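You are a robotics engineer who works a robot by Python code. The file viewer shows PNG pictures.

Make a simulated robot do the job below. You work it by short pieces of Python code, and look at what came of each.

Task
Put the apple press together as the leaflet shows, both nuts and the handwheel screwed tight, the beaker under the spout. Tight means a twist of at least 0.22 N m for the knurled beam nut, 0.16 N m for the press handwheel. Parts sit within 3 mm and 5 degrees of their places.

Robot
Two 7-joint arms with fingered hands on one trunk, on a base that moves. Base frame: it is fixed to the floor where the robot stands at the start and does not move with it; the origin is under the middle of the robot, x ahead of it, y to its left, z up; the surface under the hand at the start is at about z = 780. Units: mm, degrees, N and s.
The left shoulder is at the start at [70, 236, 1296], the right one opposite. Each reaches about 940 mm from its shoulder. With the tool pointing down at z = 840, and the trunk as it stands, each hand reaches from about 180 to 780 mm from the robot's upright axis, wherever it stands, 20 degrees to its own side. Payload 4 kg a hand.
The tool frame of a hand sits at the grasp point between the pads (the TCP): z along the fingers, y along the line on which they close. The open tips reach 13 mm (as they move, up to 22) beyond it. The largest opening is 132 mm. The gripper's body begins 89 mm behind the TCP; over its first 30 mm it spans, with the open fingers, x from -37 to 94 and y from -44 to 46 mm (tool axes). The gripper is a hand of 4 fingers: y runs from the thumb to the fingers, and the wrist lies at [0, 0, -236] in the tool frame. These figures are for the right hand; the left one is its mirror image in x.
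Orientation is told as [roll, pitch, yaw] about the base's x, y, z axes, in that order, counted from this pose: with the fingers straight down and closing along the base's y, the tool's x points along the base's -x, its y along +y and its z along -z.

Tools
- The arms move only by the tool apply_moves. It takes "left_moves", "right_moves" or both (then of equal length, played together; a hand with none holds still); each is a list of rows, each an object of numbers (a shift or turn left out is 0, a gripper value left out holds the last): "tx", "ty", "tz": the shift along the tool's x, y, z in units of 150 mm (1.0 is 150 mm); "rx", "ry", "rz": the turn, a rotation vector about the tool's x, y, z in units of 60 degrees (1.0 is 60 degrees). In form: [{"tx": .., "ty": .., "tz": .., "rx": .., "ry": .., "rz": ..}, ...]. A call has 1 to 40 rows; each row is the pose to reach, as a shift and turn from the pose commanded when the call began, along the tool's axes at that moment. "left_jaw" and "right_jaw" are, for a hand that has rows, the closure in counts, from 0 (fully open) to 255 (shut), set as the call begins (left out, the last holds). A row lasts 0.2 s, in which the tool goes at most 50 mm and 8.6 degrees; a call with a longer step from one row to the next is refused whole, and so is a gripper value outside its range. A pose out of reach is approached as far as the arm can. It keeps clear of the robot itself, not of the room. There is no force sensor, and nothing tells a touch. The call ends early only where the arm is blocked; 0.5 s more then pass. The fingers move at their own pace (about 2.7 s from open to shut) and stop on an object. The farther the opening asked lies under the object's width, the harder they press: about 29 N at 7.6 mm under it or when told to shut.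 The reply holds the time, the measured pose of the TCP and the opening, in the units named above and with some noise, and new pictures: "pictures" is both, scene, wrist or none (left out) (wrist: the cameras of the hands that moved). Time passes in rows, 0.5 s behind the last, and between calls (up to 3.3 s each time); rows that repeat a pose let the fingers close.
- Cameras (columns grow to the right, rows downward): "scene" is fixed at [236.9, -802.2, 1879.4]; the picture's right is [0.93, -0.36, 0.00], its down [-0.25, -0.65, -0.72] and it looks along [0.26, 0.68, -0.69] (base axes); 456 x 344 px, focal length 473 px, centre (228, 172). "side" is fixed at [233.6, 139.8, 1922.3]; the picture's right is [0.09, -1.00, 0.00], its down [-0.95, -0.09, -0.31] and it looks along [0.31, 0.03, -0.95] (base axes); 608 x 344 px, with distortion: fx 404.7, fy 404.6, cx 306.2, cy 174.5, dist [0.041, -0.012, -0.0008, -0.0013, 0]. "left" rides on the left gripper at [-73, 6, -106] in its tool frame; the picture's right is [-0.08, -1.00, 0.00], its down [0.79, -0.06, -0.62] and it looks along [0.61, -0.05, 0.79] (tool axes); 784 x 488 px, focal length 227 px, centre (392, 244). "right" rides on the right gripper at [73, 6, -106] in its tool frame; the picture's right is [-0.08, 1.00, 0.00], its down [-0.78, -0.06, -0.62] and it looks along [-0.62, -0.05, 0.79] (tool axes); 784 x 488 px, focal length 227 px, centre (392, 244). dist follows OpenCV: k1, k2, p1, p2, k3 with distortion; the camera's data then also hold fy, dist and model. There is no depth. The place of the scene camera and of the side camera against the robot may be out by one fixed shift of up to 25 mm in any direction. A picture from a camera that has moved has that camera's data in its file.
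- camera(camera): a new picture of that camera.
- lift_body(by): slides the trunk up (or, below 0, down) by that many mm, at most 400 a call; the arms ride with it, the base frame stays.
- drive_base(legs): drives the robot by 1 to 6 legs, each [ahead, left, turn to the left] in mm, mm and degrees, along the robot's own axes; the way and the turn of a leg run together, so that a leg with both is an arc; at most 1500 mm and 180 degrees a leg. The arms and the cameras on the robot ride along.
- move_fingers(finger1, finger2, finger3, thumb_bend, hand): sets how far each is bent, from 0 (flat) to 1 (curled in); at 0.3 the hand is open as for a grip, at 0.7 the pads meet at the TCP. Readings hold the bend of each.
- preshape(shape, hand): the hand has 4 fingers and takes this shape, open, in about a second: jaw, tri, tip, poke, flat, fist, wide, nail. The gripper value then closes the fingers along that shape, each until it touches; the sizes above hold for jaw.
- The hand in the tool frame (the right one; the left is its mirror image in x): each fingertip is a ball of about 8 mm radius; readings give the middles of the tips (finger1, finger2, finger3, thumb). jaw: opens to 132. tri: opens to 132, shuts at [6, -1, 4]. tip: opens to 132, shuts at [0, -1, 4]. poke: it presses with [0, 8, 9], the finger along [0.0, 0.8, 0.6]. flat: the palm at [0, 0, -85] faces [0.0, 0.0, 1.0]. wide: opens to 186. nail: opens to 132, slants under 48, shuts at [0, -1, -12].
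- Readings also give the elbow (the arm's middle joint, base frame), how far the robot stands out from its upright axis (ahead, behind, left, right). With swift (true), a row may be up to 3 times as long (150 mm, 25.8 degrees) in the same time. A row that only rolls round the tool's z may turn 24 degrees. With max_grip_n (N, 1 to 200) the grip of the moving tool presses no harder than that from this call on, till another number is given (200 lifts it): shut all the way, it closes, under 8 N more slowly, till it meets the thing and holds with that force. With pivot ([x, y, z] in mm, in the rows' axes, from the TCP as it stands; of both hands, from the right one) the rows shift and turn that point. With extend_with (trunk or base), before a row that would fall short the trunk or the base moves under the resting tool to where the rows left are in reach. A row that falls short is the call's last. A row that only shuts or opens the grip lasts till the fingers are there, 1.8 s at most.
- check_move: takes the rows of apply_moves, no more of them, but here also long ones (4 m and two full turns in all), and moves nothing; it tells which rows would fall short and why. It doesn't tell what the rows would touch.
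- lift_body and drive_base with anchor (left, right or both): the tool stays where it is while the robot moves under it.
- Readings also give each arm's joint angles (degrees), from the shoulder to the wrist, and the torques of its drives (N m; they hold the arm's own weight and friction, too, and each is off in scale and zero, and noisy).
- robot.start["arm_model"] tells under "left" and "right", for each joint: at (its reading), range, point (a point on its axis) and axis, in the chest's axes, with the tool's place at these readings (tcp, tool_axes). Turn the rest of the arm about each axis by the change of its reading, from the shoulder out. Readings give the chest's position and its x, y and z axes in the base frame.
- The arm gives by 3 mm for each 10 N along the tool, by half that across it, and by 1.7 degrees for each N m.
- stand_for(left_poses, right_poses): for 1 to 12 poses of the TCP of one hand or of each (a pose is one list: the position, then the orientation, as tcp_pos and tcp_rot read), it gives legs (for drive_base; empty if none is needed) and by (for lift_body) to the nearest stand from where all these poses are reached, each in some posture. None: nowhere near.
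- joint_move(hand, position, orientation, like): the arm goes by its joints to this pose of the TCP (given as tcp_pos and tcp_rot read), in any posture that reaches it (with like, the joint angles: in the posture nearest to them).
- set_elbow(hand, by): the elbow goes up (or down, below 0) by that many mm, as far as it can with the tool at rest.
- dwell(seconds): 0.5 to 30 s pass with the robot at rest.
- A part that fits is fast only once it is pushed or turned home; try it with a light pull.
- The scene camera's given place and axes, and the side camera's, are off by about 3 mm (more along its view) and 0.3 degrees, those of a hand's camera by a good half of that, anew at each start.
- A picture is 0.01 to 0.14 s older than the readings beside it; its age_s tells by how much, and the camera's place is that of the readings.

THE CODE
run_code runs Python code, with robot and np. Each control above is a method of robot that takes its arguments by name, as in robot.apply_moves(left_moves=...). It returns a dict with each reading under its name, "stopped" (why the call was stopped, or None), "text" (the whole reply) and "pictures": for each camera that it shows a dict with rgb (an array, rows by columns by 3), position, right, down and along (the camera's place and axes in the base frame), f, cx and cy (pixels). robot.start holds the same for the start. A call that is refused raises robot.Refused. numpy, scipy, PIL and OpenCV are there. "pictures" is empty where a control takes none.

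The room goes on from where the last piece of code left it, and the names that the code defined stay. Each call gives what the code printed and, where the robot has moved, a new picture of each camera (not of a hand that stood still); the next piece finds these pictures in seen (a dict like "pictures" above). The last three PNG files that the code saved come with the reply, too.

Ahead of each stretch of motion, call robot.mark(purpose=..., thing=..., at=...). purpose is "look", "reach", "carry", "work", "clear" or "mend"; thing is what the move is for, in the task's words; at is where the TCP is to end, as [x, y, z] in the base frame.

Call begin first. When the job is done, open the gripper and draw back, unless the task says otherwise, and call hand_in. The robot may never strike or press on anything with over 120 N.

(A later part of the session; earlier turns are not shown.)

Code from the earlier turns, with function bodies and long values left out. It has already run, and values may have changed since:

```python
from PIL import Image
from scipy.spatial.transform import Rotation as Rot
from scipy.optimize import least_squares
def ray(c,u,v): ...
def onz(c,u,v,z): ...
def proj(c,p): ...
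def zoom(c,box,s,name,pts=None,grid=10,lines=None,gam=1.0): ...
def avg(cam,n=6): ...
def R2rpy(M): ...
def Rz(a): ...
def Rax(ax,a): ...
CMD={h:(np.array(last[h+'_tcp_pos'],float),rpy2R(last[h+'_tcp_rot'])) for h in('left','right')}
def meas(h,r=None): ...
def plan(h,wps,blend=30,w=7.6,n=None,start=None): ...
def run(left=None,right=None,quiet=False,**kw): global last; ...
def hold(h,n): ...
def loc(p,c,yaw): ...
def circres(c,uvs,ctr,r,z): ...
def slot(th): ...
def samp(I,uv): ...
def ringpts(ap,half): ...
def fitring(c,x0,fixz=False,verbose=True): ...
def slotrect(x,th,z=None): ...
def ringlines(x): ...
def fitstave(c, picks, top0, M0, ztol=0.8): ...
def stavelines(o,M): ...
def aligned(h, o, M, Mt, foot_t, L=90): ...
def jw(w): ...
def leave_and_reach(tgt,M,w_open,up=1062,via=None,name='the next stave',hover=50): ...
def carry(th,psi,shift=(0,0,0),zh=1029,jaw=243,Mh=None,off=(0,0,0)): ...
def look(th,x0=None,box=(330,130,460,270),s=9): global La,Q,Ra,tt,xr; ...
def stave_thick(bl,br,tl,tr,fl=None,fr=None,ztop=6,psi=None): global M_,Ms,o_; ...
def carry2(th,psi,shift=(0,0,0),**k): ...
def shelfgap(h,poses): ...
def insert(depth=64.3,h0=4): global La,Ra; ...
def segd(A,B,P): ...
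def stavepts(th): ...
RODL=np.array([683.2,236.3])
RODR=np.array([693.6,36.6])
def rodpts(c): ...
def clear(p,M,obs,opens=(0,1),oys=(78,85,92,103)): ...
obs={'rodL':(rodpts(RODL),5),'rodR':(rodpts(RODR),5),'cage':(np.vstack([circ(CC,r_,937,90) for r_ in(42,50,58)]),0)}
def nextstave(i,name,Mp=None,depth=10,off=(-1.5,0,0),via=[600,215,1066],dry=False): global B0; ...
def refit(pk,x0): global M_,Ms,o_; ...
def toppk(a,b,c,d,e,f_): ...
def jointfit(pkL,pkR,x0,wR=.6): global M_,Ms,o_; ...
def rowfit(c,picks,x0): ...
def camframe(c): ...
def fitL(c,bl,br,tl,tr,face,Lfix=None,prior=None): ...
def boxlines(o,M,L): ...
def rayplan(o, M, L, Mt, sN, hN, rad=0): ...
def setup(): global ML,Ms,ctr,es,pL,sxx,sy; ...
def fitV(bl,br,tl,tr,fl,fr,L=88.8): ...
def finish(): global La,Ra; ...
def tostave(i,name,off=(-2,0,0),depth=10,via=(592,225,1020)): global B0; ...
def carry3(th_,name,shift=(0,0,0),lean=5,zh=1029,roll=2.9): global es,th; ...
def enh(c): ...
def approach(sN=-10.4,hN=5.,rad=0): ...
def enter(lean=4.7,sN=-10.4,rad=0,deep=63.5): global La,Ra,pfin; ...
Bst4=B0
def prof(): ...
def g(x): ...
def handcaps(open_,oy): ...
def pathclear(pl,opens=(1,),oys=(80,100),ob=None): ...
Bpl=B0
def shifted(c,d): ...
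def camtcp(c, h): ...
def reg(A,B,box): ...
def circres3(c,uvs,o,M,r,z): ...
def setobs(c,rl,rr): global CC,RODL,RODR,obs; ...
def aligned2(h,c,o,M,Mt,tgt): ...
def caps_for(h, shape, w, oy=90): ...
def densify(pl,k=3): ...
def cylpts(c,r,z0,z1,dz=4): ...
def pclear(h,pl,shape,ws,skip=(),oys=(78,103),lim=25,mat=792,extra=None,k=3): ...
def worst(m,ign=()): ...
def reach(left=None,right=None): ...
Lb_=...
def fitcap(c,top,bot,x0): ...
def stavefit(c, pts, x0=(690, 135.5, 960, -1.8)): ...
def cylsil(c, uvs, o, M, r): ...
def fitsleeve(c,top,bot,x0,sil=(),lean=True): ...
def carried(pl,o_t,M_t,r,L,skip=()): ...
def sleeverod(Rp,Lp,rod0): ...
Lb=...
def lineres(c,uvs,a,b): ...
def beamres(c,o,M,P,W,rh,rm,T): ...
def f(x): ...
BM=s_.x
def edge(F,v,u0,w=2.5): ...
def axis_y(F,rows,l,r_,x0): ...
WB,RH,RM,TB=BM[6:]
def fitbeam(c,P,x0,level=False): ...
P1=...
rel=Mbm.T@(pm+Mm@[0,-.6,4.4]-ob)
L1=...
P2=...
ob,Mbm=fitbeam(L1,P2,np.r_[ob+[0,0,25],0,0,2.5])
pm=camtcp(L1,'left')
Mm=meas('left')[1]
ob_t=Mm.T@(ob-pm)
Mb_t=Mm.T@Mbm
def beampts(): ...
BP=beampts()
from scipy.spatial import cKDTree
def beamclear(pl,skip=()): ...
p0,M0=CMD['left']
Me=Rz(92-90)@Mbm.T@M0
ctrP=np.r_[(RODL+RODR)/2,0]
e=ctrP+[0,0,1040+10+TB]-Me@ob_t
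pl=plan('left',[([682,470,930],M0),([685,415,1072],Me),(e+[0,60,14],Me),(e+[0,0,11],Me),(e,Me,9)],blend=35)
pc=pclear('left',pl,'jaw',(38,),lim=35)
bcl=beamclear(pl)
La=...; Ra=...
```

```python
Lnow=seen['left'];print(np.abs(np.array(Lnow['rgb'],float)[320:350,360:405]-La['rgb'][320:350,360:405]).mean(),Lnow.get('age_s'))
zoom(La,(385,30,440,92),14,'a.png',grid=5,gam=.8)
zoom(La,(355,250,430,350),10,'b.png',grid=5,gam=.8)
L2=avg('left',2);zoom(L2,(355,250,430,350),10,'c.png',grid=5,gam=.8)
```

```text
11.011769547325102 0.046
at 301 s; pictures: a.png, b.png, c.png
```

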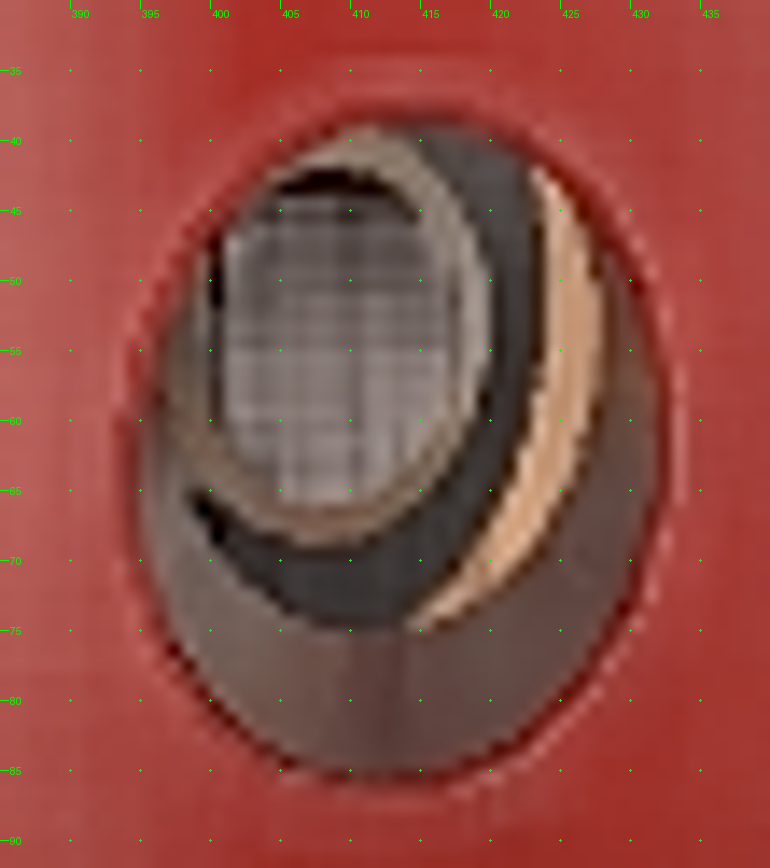

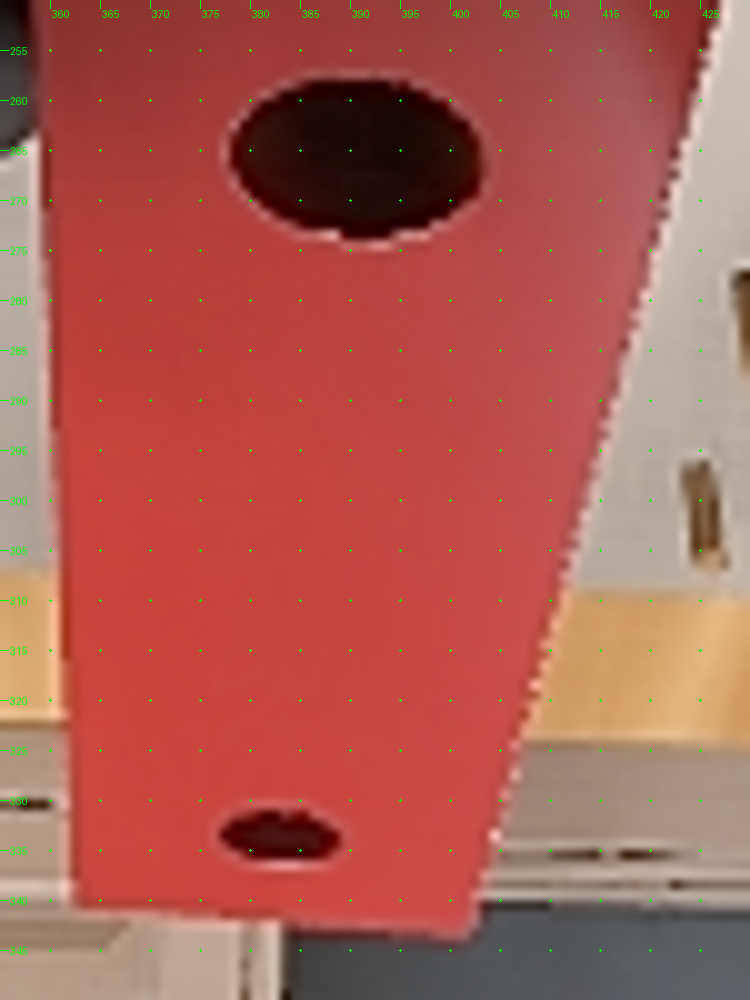

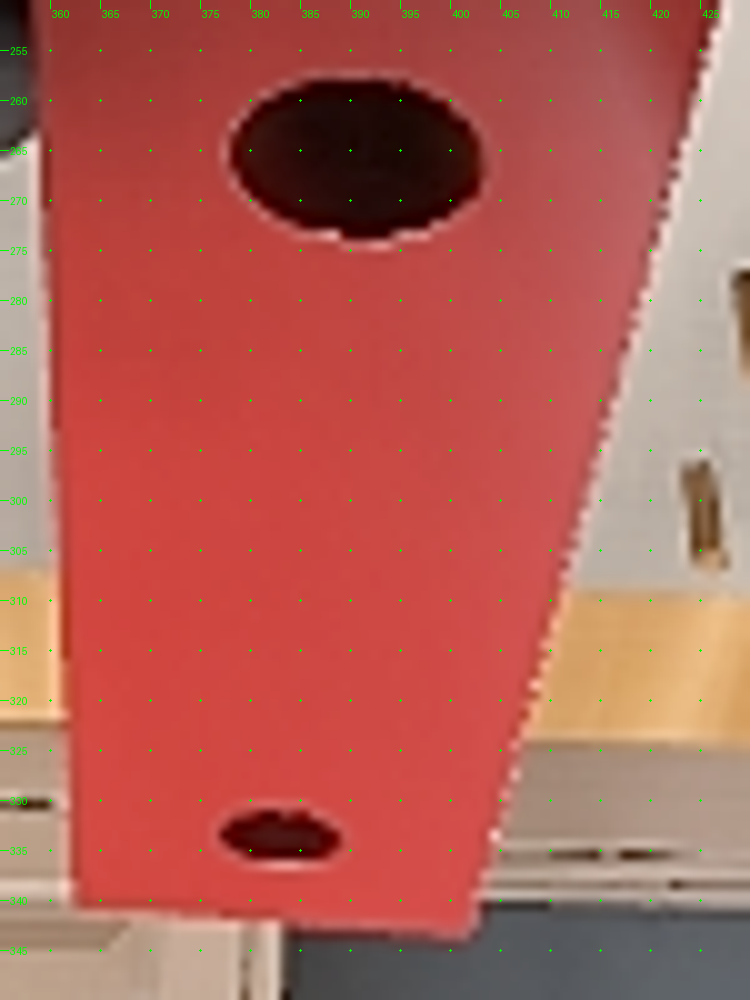

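```python
P3=dict(hl=[(393.7,62),(399,45.3),(413.5,37.7),(427,43.7),(432.7,60),(427,78.3),(412,86.3),(399,80)],hlb=[(428,53),(425.3,65),(420,72),(415,74.8)],hm=[(377.8,265.3),(390.5,257.4),(403.5,266),(390.5,274)],hr=[(376.7,333.5),(383,330.9),(389.3,333.8),(383,336.2)],
        eL=[(348.3,20),(351.5,100),(355.5,200),(359.7,280),(362.2,340)],eR=[(489,20),(466,100),(440,200),(419.8,280),(402.2,343.5)])
ob,Mbm=fitbeam(La,P3,np.r_[690,135,1070,4,0,2])
pm=camtcp(La,'left');Mm=meas('left')[1];print('tips rel',Mbm.T@(pm+Mm@[0,-.6,4.4]-ob),pm-CMD['left'][0])
rt=[(420,53),(417,62.5),(408,69),(400,65),(415,41.3)]
for z in (1039,1041):
    s2=least_squares(lambda x:circres(La,rt,x[:2],x[2],z-1.2),[687,235,5]);print('left rod',z,s2.x)
    rl=np.r_[s2.x[:2],z]
hL=ob+Mbm@[0,100,-TB];hR=ob+Mbm@[0,-100,-TB];print('hole bottoms',hL,hR)
# right camera: beam end and right rod
pk=[((20,-120,0),(373.5,338.5)),((-20,-120,0),(409.6,333.9)),((20,-120,-TB),(374.5,321.5)),((-20,-120,-TB),(408.8,315.8)),((0,-100,0),(397.7,341)),((0,0,0),(420.3,354.5)),((0,100,0),(434,362.7))]
def f(x):
    M=Rot.from_rotvec(np.radians(x[3:])).as_matrix()
    return np.r_[np.concatenate([proj(Ra,M@np.array(p,float)+x[:3])[0]-uv for p,uv in pk]),(x[1]-ob[1])/2]
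s3=least_squares(f,np.r_[ob,4,0,2]);print('right cam beam',s3.x,s3.fun.round(1));Mr=Rot.from_rotvec(np.radians(s3.x[3:])).as_matrix()
hR2=s3.x[:3]+Mr@[0,-100,-TB];hL2=s3.x[:3]+Mr@[0,100,-TB]
for y,(u,v),(u2,v2),h in((35.6,(397.3,301.3),(397.7,313),hR2),(235.5,(430.1,327.7),(430.9,335),hL2)):
    o,d=ray(Ra,u,v);p=o+d*(y-5-o[1])/d[1];o,d=ray(Ra,u2,v2);q=o+d*(y-o[1])/d[1];print('rod x',q[0],'tip z',p[2]+25.3,'hole',h)
```

```text
beam [ 691.83  132.59 1066.94    3.92   -2.06    1.97] rms 0.37
tips rel [-0.53 24.02 -9.78] [ 0.77 -1.86 -1.28]
left rod 1039 [688.51 233.82   4.99]
left rod 1041 [688.39 233.85   4.91]
hole bottoms [ 689.01  233.74 1052.88] [ 696.11   34.33 1039.34]
right cam beam [ 692.12  134.03 1064.82    4.32   -1.98    1.87] [ 0.1  1.3  0.6  1.3 -0.7 -1.9 -0.3 -1.4  0.1  0.3 -0.   0.1  0.1  0.1  0.7]
rod x 694.5977374644405 tip z 1039.789723397321 hole [ 696.21   35.95 1036.52]
rod x 689.2692304406096 tip z 1038.5773951784547 hole [ 689.42  235.27 1051.48]
at 301 s; pictures: none, as the robot has not moved
```

```python
rl=np.array([688.5,233.8]);rr=np.array([694.6,33.9]);yw=np.degrees(np.arctan2(*(rl-rr)[::-1]))-90;mid=(rl+rr)/2
def beampose(zl,zr):
    Mt=Rz(yw)@Rax([1,0,0],np.degrees((zl-zr)/200));ot=np.r_[mid,(zl+zr)/2]+Mt@[0,0,TB]
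    return aligned2('left',La,ob,Mbm,Mt,ot)
w1=beampose(1048,1039.3);w2=beampose(1042.5,1038);w3=beampose(1037.5,1035);w4=beampose(1031,1030)
for w in(w1,w2,w3,w4): print(w[0]-CMD['left'][0],R2rpy(w[1]))
r=run([w1,w2,w3,w4]);print(r['left_fingertips'])
La0=La;La=avg('left',3);Ra=avg('right',4)
zoom(La,(320,0,500,370),3,'a.png',grid=20,gam=.8);zoom(Ra,(365,280,465,360),11,'b.png',grid=5,gam=.8)
```

```text
[-0.33  0.25 -2.99] [ 1.81  4.43 91.74]
[-0.34  0.59 -6.89] [ 1.81  5.63 91.74]
[ -0.34   0.75 -11.13] [ 1.81  6.2  91.74]
[ -0.35   0.87 -17.07] [ 1.81  6.63 91.74]
t 301.9 stopped None
left [ 689.1  159.3 1047.3] [1.8, 6.6, 91.7] err [ 0.05 -0.84 -0.1 ] [ 0.03 -0.   -0.04] w 36.3 [0.6, 0.6, 0.59, 0.59]
   q [111.8, 11.4, -115.6, 77.2, -67.9, 29.5, -21.1] tq [32.29, 0.23, 8.53, -5.33, 0.68, 0.03, 0.18]
[[-23.6, 25.2, 5.2], [-0.3, 26.0, 5.6], [23.6, 25.1, 4.6], [-0.3, -26.0, 3.4]]
at 302 s; pictures: scene, left, side, a.png, b.png
```

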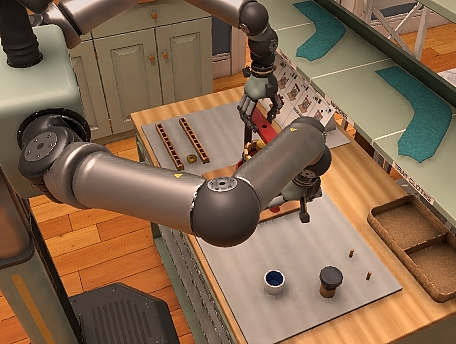

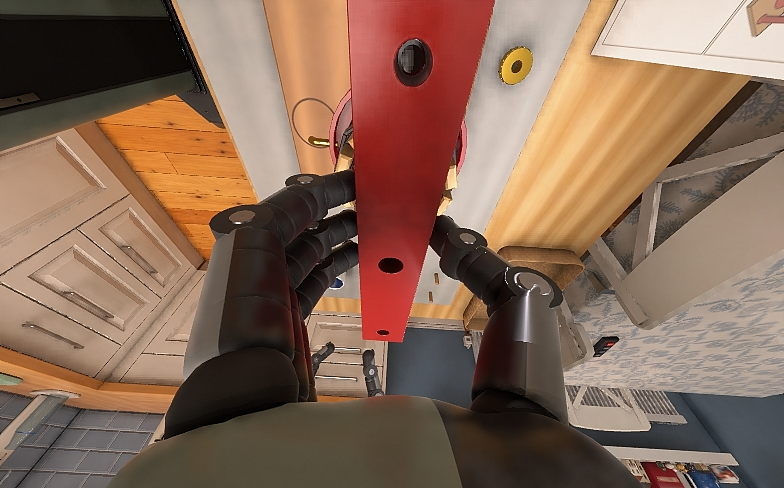

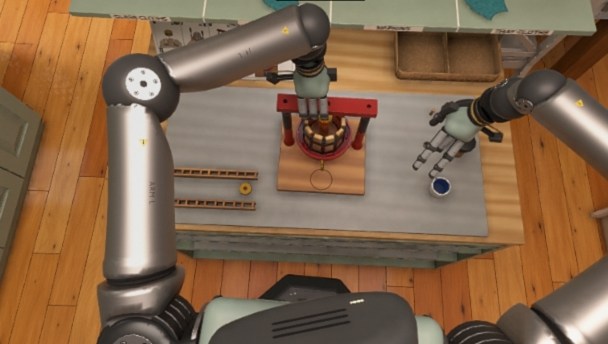

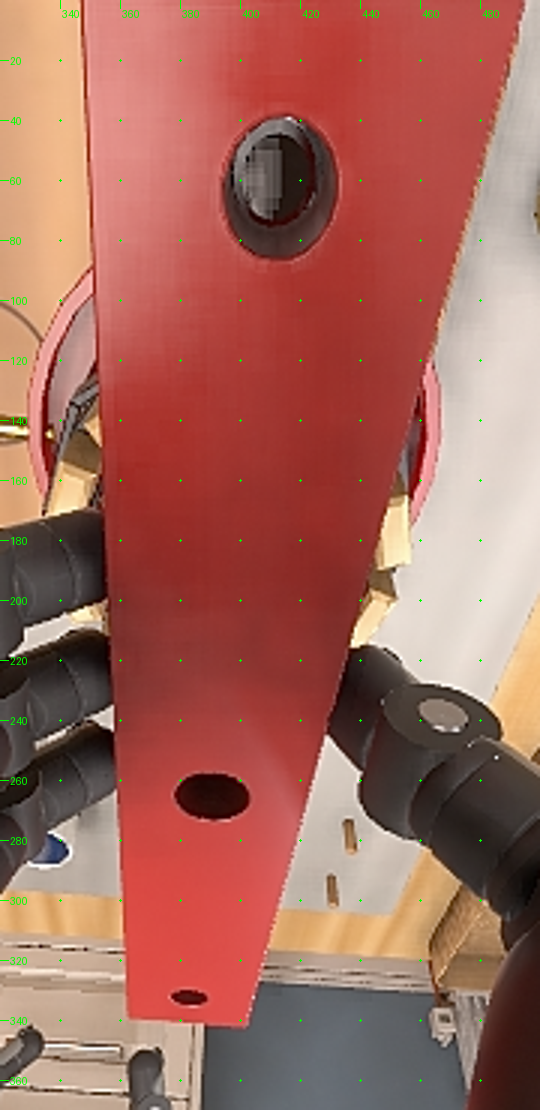

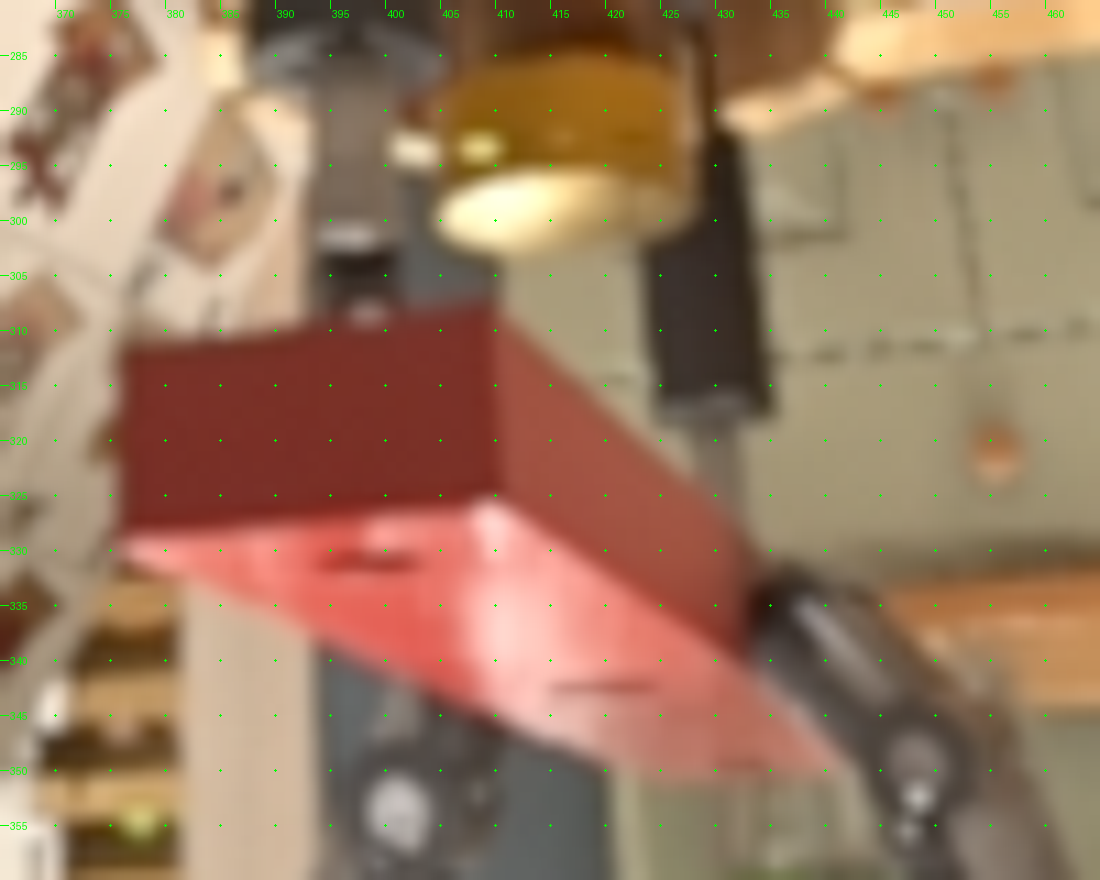

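```python
p0,M0=CMD['left']
r=run(plan('left',[(p0+[0,0,-27],M0,11),(p0+[0,0,-36],M0,6)],blend=1));print(r['left_fingertips'])
La=avg('left',3);Ra=avg('right',4)
zoom(La,(320,0,560,370),3,'a.png',grid=20,gam=.8);zoom(Ra,(365,265,465,350),11,'b.png',grid=5,gam=.8)
```

```text
t 303.4 stopped None
left [ 690.6  159.9 1009. ] [1.9, 6.6, 91.7] err [ 1.55 -0.24 -2.4 ] [ 0.03  0.1  -0.05] w 36.7 [0.59, 0.59, 0.59, 0.59]
   q [108.3, 11.6, -116.3, 77.3, -65.6, 26.3, -20.8] tq [33.92, 0.04, 8.13, -5.5, 0.02, -0.1, 0.21]
[[-23.2, 26.4, 5.0], [0.1, 26.3, 5.1], [23.0, 25.8, 6.2], [0.2, -26.1, 3.0]]
at 303 s; pictures: scene, left, side, a.png, b.png
```

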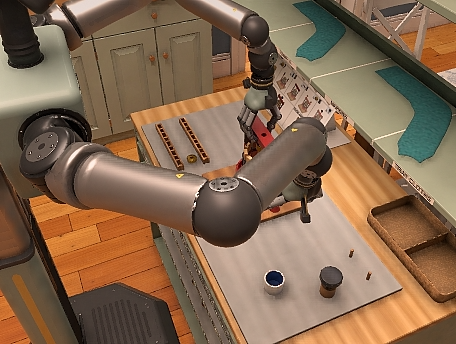

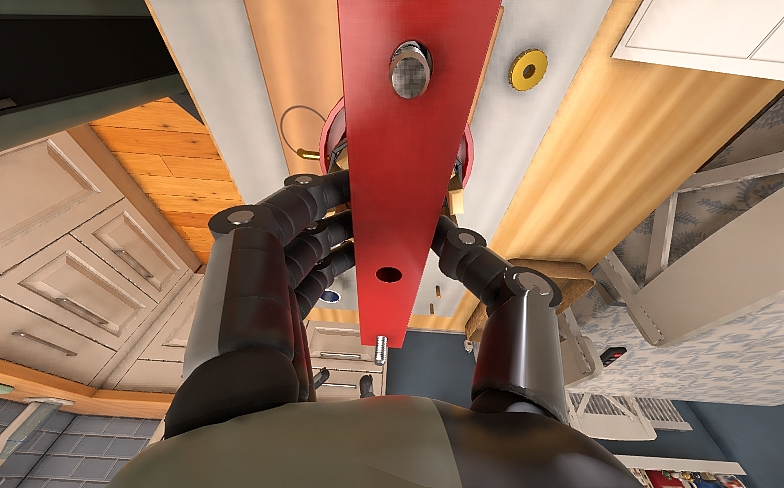

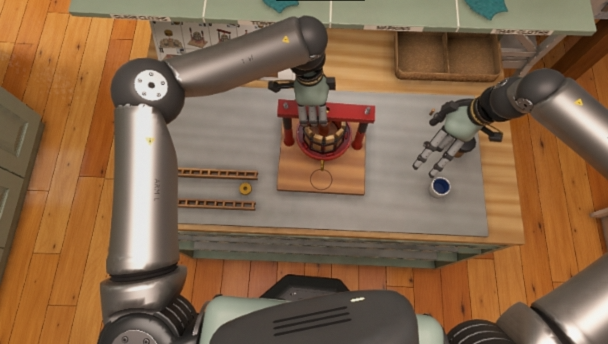

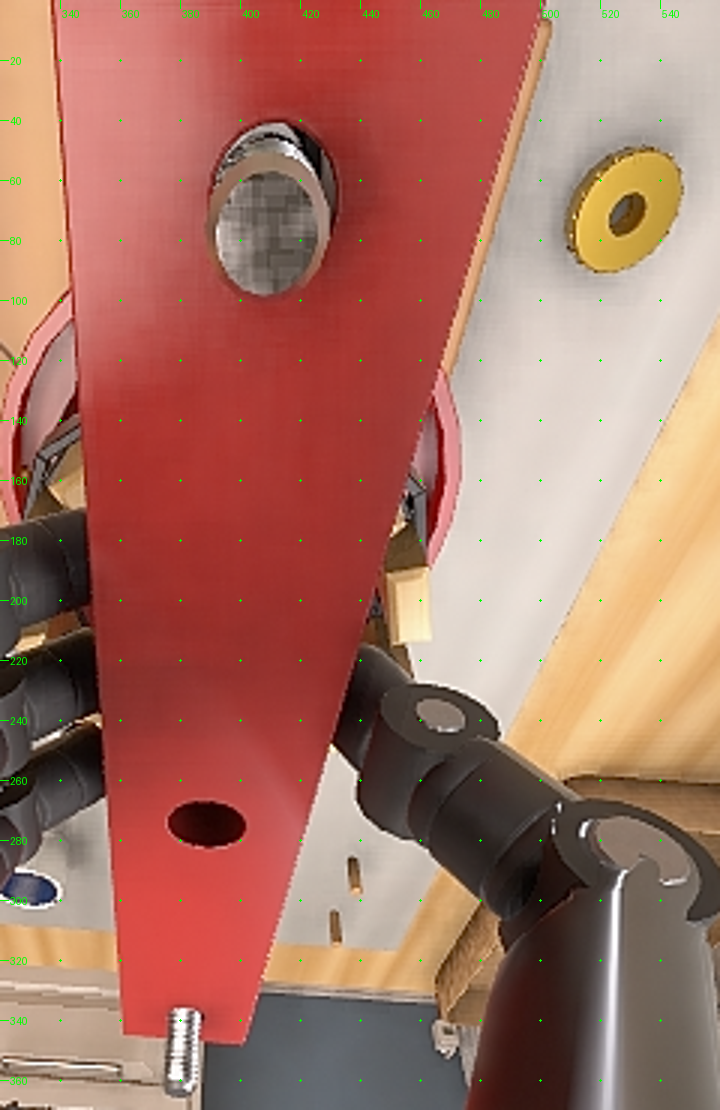

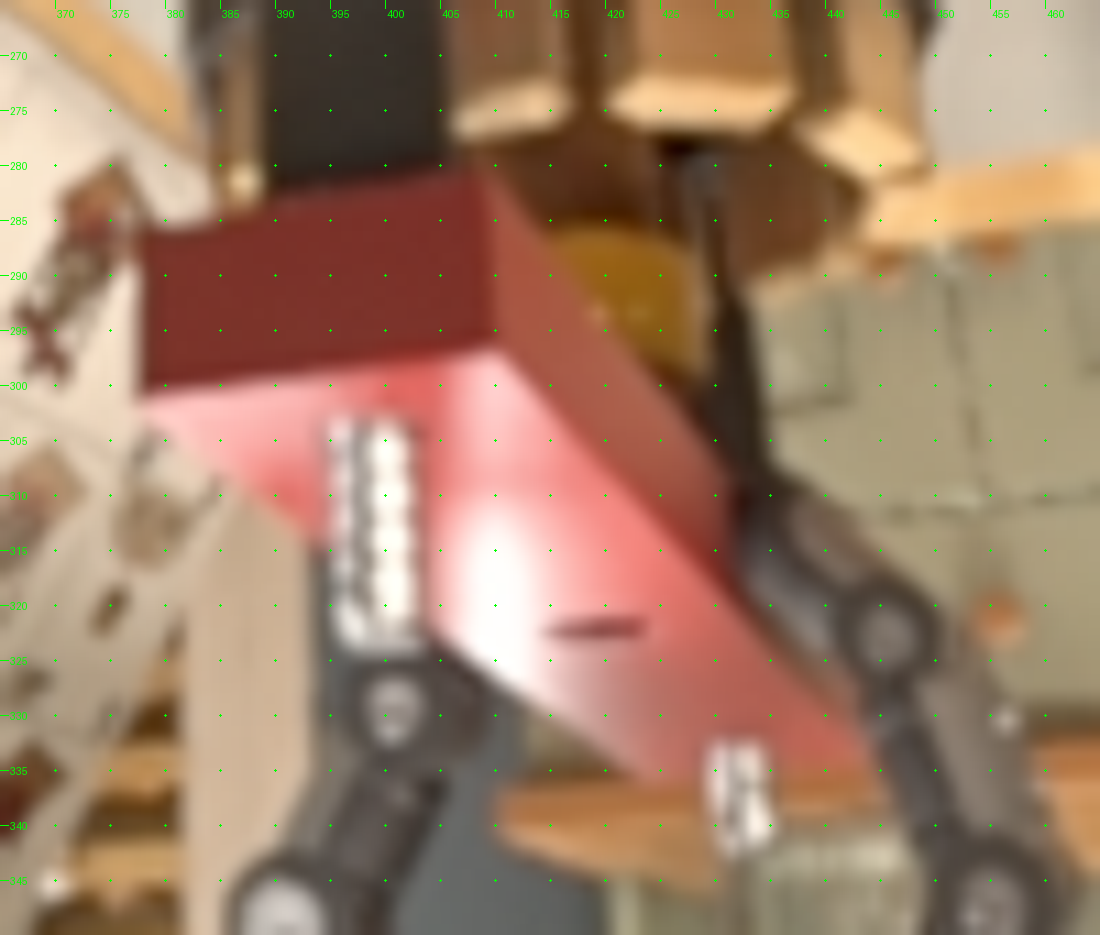

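```python
p0,M0=CMD['left']
robot.mark(purpose="mend",thing="red beam: take the side pull off the rods",at=(p0+[4,0,-1]).round().tolist())
r=run([(p0+[2,0,-.5],M0),(p0+[4,0,-1],M0)]);print(r['left_fingertips'])
La=avg('left',3);Ra=avg('right',4)
zoom(Ra,(365,215,465,350),8,'b.png',grid=5,gam=.8)
```

```text
t 304.1 stopped None
left [ 690.8  159.7 1011.5] [1.9, 6.6, 91.7] err [-2.25 -0.44  1.1 ] [ 0.03  0.1  -0.05] w 36.3 [0.59, 0.59, 0.59, 0.59]
   q [108.1, 11.2, -116.6, 76.2, -65.6, 26.8, -21.4] tq [33.31, 0.95, 6.58, -7.11, 0.47, -0.88, 0.02]
[[-23.2, 26.4, 5.0], [0.1, 26.3, 5.1], [23.0, 25.8, 6.2], [0.2, -26.1, 3.0]]
at 304 s; pictures: scene, side, b.png
```

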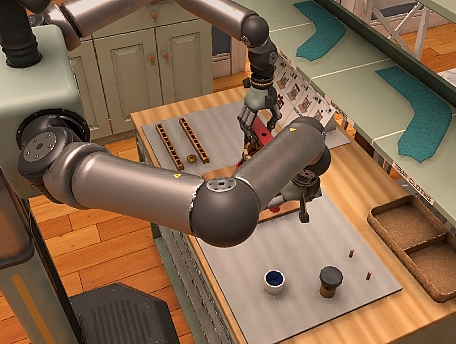

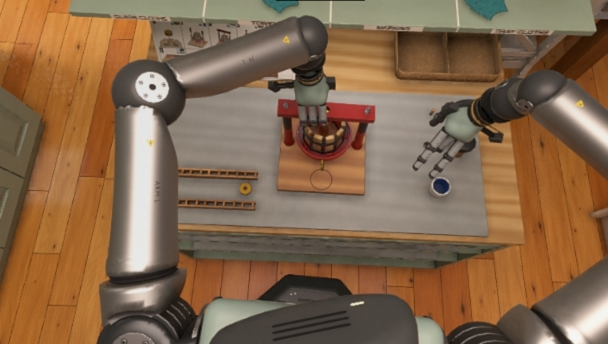

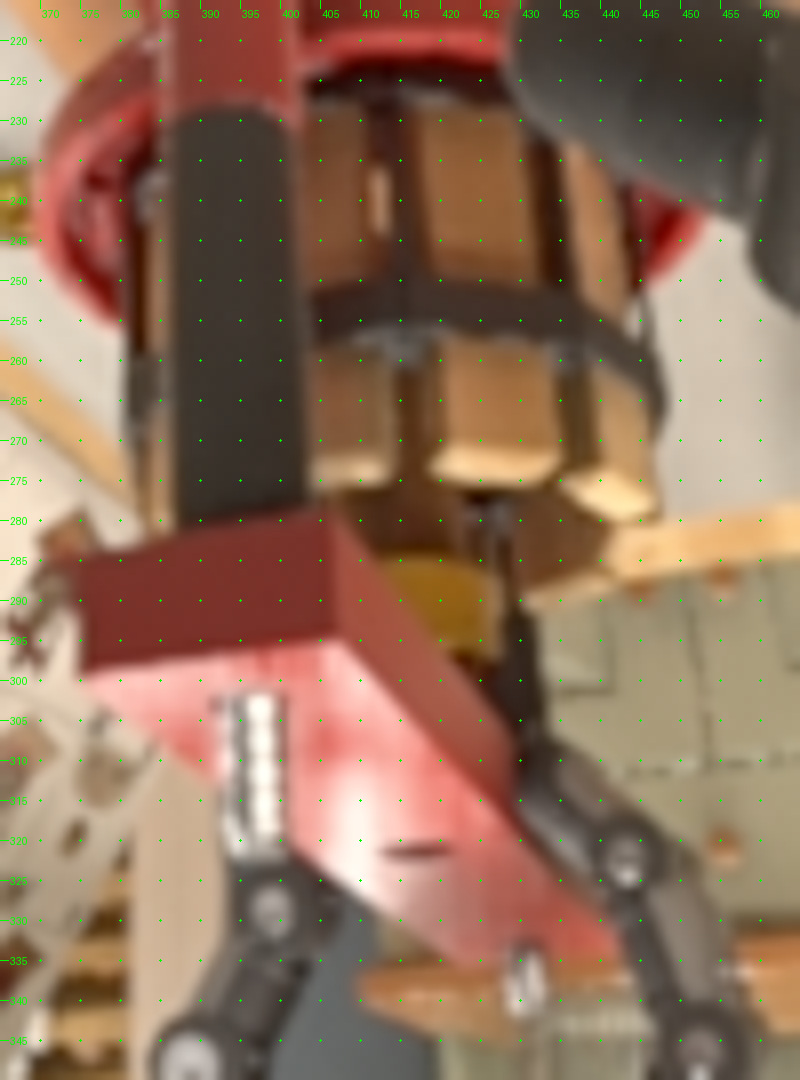

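```python
p0,M0=CMD['left']
robot.mark(purpose="clear",thing="red beam",at=(p0+[0,0,40]).round().tolist())
r=run(hold('left',2)+[(p0+[-1.5,0,6],M0),(p0+[-2,0,20],M0),(p0+[-2,0,40],M0)],left_jaw=jw(60))
La=avg('left',3);Ra=avg('right',4)
zoom(Ra,(365,255,465,350),10,'b.png',grid=5,gam=.8)
```

```text
t 307.4 stopped None
left [ 690.5  159.4 1048.7] [1.9, 6.7, 91.7] err [-0.55 -0.74 -1.7 ] [-0.07  0.09 -0.05] w 60.4 [0.52, 0.52, 0.52, 0.52]
   q [111.5, 11.2, -115.2, 76.2, -68.7, 29.7, -21.9] tq [28.13, -0.82, 6.69, -3.94, 0.39, -0.05, 0.16]
at 307 s; pictures: scene, left, side, b.png
```

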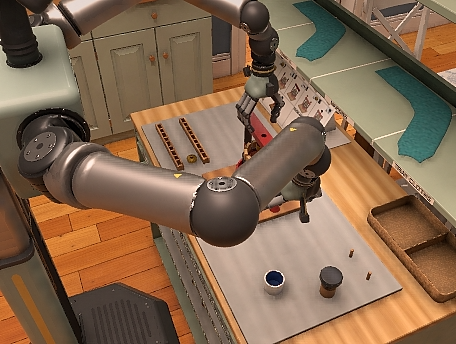

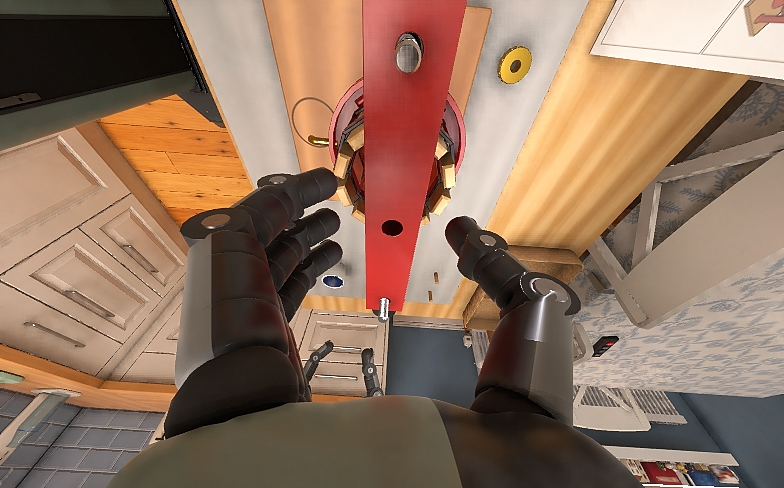

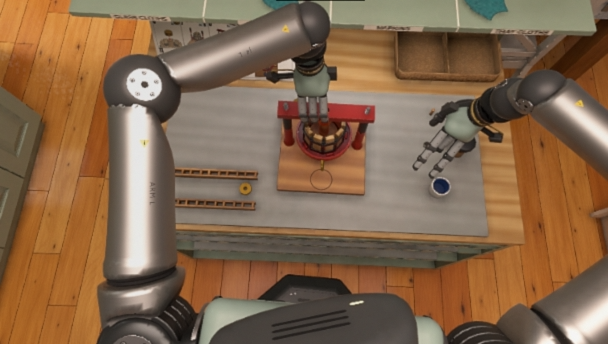

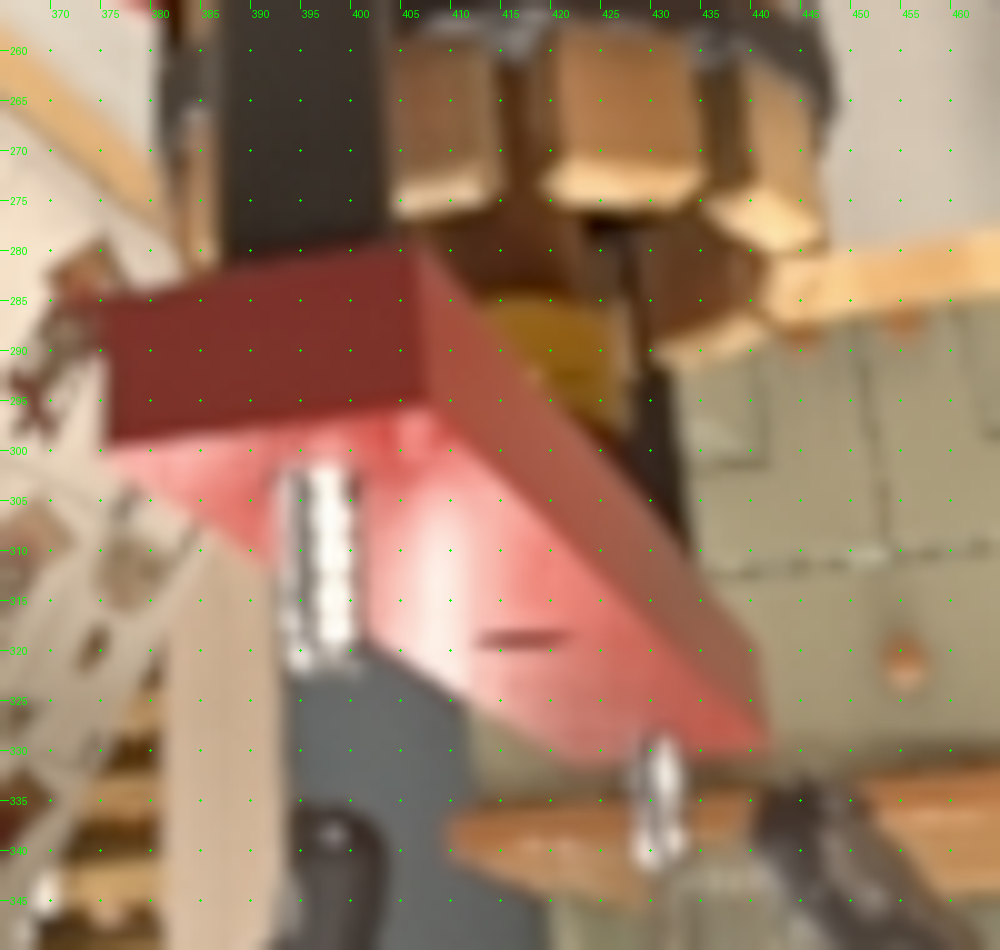

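```python
g=np.array([[x,y,z] for x in np.linspace(-20,20,9) for y in np.linspace(-120,120,49) for z in(0,-10,-21)],float)
obs['beam']=(g@Rz(1.9).T+np.r_[(RODL+RODR)/2,1016],0)
zoom(Bst4,(310,128,375,192),14,'a.png',grid=5,gam=1)
zoom(Lb_,(248,48,305,105),14,'b.png',grid=5,gam=1)
im=[]
for c,box in((Lb,(435,345,477,381)),(Bst4,(558,275,606,313)),(La,(492,40,540,92)),(Bpl,(295,178,335,214))):
    zoom(c,box,11,'t.png',grid=5,gam=.8);im.append(Image.open('t.png').copy())
W=Image.new('RGB',(1080,1000));W.paste(im[0],(0,0));W.paste(im[1],(540,0));W.paste(im[2],(0,425));W.paste(im[3],(540,430));W.save('c.png');import os;os.remove('t.png')
```

```text
at 307 s; pictures: a.png, b.png, c.png
```

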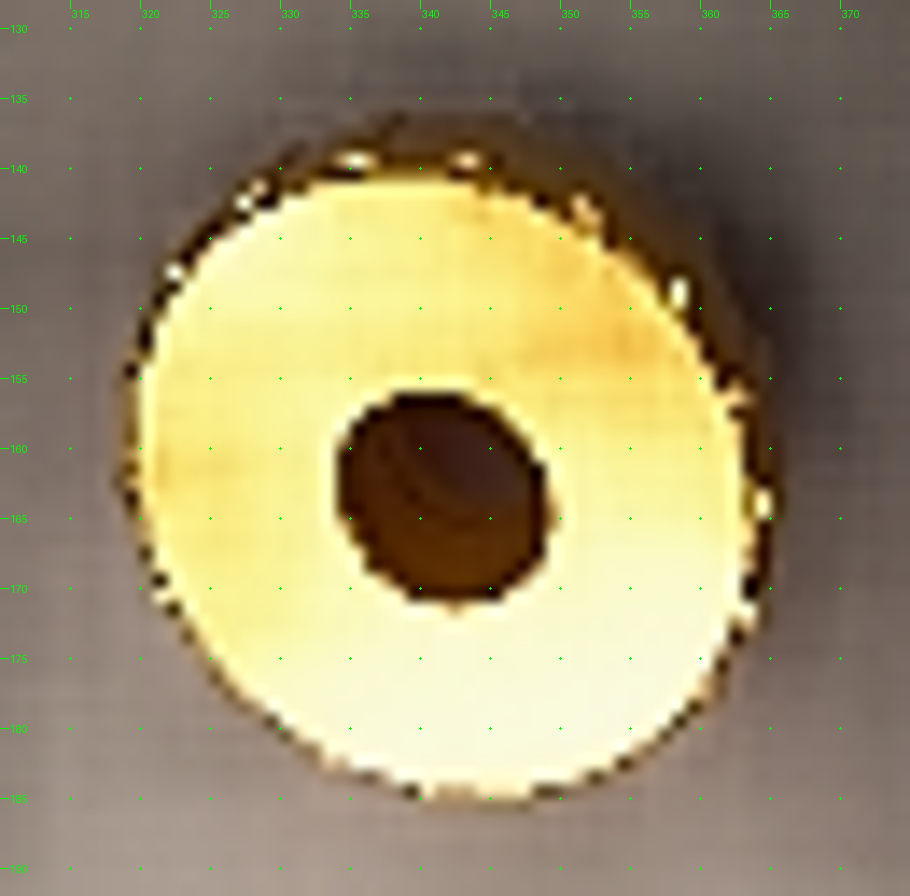

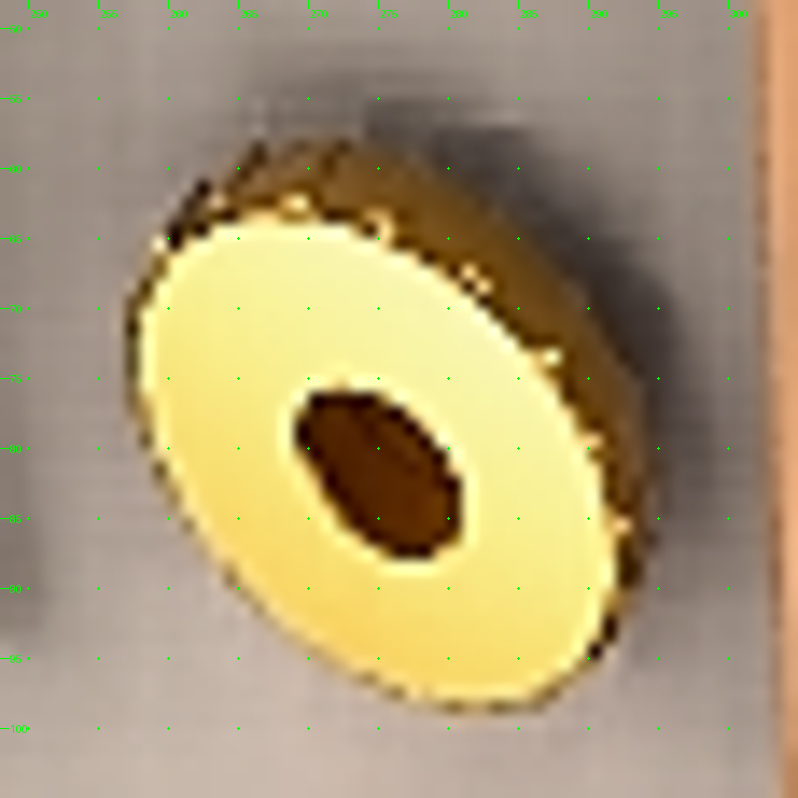

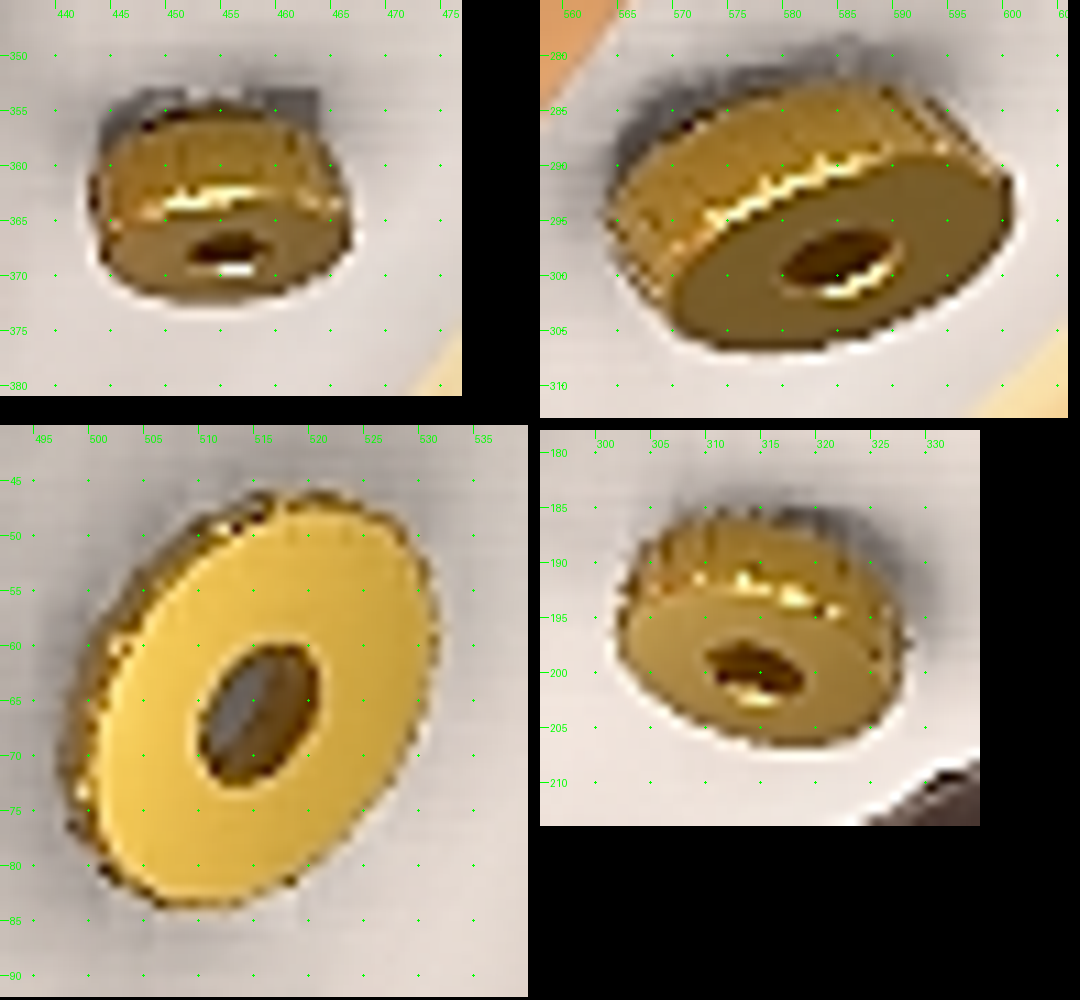

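```python
V={'Bst4':Bst4,'Lb_':Lb_,'Lb':Lb,'La':La,'Bpl':Bpl}
N=[(0,'Bst4','top',[(319.7,159),(324,146.5),(338,140.6),(352,144.8),(362.5,158),(363.5,166),(358,179.5),(345,185.3),(332,182),(322,171)]),(0,'Bst4','hole',[(333.8,162.5),(341,155.7),(349.4,164.5),(342.5,171.3)]),(0,'Bst4','bot',[(340,136.3),(350,138.5),(359,145),(364.5,155)]),
   (0,'Lb_','top',[(257.7,73),(261,65.5),(268,63.6),(280,68.5),(290,80),(292.2,89),(288,97.3),(282,98.7),(272,95.3),(262,85)]),(0,'Lb_','hole',[(268.8,78.5),(273,75.5),(281.1,84),(277.5,88.1)]),(0,'Lb_','bot',[(270,57.8),(280,61),(290,70),(294.7,83)]),
   (1,'Lb','top',[(443.8,368),(455,364),(467,366.5),(455,372.4)]),(1,'Lb','bot',[(445,358),(454,354.8),(462,356.5)]),
   (1,'Bst4','top',[(569.7,303),(580,293.6),(594,289.4),(601,293),(590,304),(579,307)]),(1,'Bst4','bot',[(564,294.5),(572,286),(585,282.3),(591,283.2)]),(1,'Bst4','hole',[(580,300),(587,295.7),(590.8,298),(584,302)]),
   (1,'La','top',[(500.7,72),(506,56),(520,47.3),(529,50.5),(531.7,60),(525,75.5),(510,83.7),(503,80.5)]),(1,'La','hole',[(510,68),(517.5,60),(521.2,64),(513.5,72.8)]),
   (1,'Bpl','top',[(302,197),(312,193.3),(326,198.5),(327.5,202),(318,206.8),(307,203.5)]),(1,'Bpl','bot',[(305,188),(313,185.7),(324,189.5)])]
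keys=list(V)
def f(x):
    cs=(x[:2],x[2:4]);zt,R,rh,t=x[4:8];out=[]
    sh={k:shifted(V[k],x[8+6*i:14+6*i]) for i,k in enumerate(keys)}
    for n,k,kind,uv in N:
        out.append(circres(sh[k],uv,cs[n],{'top':R-.8,'hole':rh,'bot':R}[kind],zt-(t if kind=='bot' else 0)))
    e=x[8:].reshape(-1,6);return np.r_[np.concatenate(out),(e[:,:3]/4).ravel(),(e[:,3:]/.7).ravel()]
s_=least_squares(f,np.r_[532,341,814,217,808,18,6,12,np.zeros(30)]);NUT=s_.x[:8];print(NUT,np.sqrt(np.mean(s_.fun[:-30]**2)));print(s_.x[8:].reshape(-1,6))
```

```text
[533.16 344.06 817.69 219.47 809.95  17.36   5.9   10.39] 0.35359866063599316
[[-0.93  0.91  0.09  0.13 -0.06  0.03]
 [-0.09  0.01  0.1  -0.03  0.04 -0.01]
 [ 0.37 -0.29 -0.39 -0.04 -0.01  0.04]
 [ 0.29  0.03 -0.13  0.   -0.04  0.  ]
 [ 0.36 -0.66  0.34 -0.15 -0.15  0.01]]
at 307 s; pictures: none, as the robot has not moved
```

```python
zoom(Bst4,(240,90,430,270),6,'a.png',grid=10,gam=.8)
zoom(Lb_,(200,40,450,215),4.6,'b.png',grid=10,gam=.8)
```

```text
at 307 s; pictures: a.png, b.png
```

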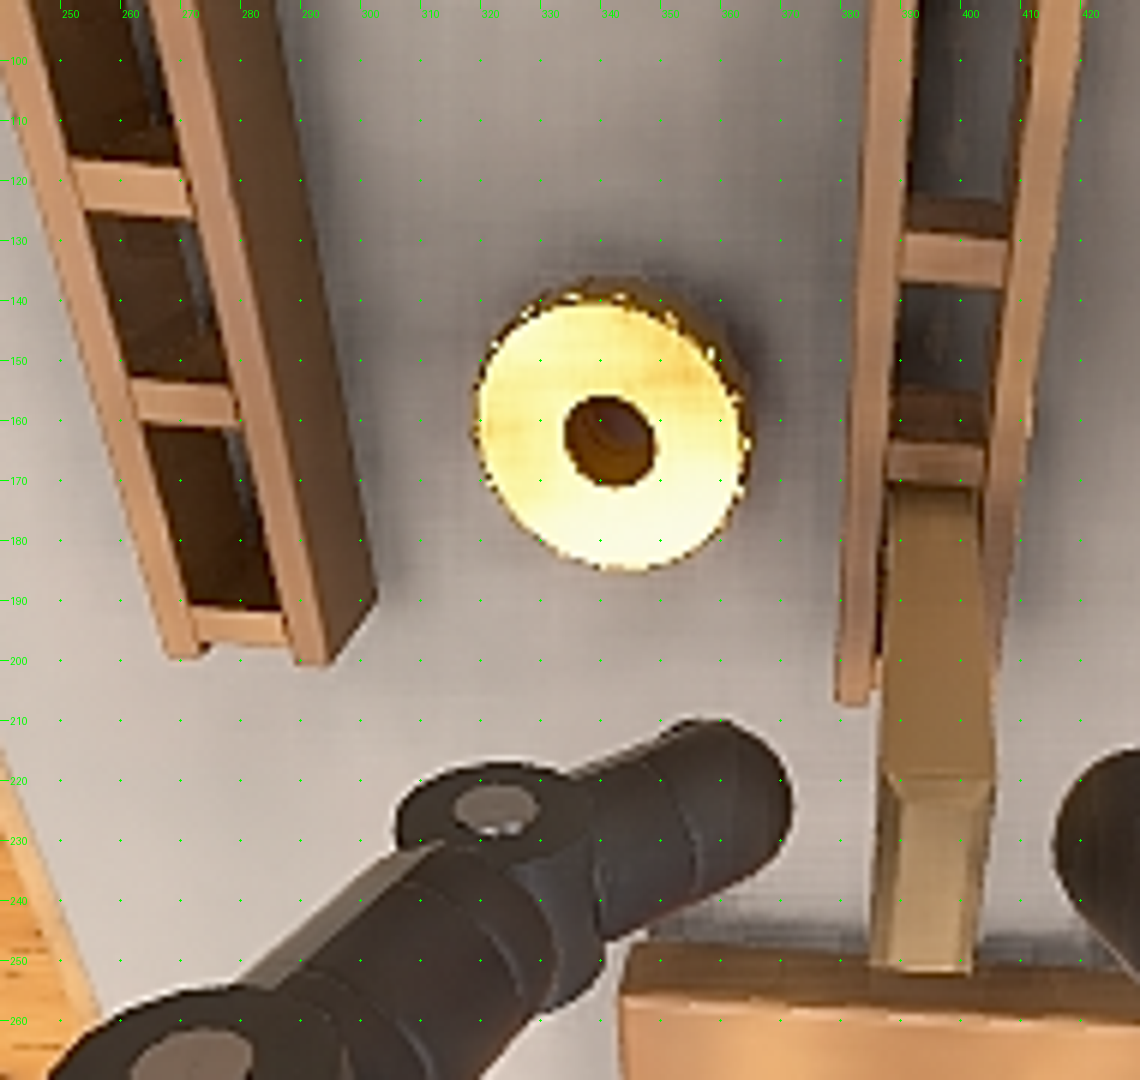

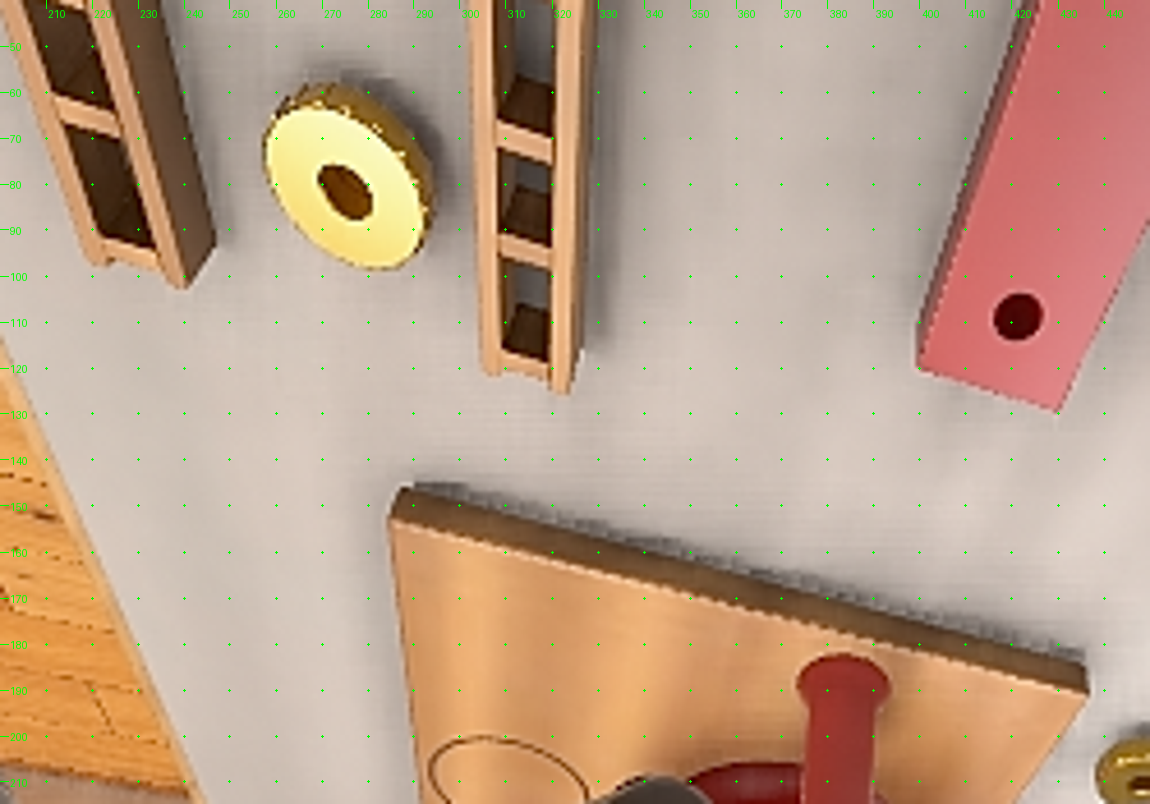

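```python
print('near rack bottom',onz(Bst4,303,190,793),onz(Lb_,247,93,793))
for z in(820,823,826): print(z,onz(Bst4,295.3,200.8,z),onz(Lb_,241.3,102.8,z),'far',onz(Bst4,379,207.3,z),onz(Lb_,304.7,121,z))
print('board bottom',onz(Lb_,287,146,793),onz(Lb_,436,184.5,793))
for z in(808,811,814): print(z,onz(Lb_,284.3,152.7,z),onz(Lb_,437,190.7,z),onz(Bst4,343,255.7,z))
```

```text
near rack bottom [496.34 309.19 793.  ] [495.58 310.21 793.  ]
820 [499.   312.76 820.  ] [499.19 315.1  820.  ] far [565.18 315.15 820.  ] [565.71 317.45 820.  ]
823 [500.21 314.46 823.  ] [500.57 317.31 823.  ] far [565.17 316.81 823.  ] [566.31 319.64 823.  ]
826 [501.43 316.17 826.  ] [501.96 319.53 826.  ] far [565.17 318.47 826.  ] [566.91 321.82 826.  ]
board bottom [536.5  249.44 793.  ] [773.31 257.36 793.  ]
808 [536.58 249.86 808.  ] [773.4  258.46 808.  ] [533.75 248.81 808.  ]
811 [537.48 252.71 811.  ] [771.63 261.21 811.  ] [534.28 251.5  811.  ]
814 [538.38 255.55 814.  ] [769.87 263.96 814.  ] [534.82 254.19 814.  ]
at 307 s; pictures: none, as the robot has not moved
```

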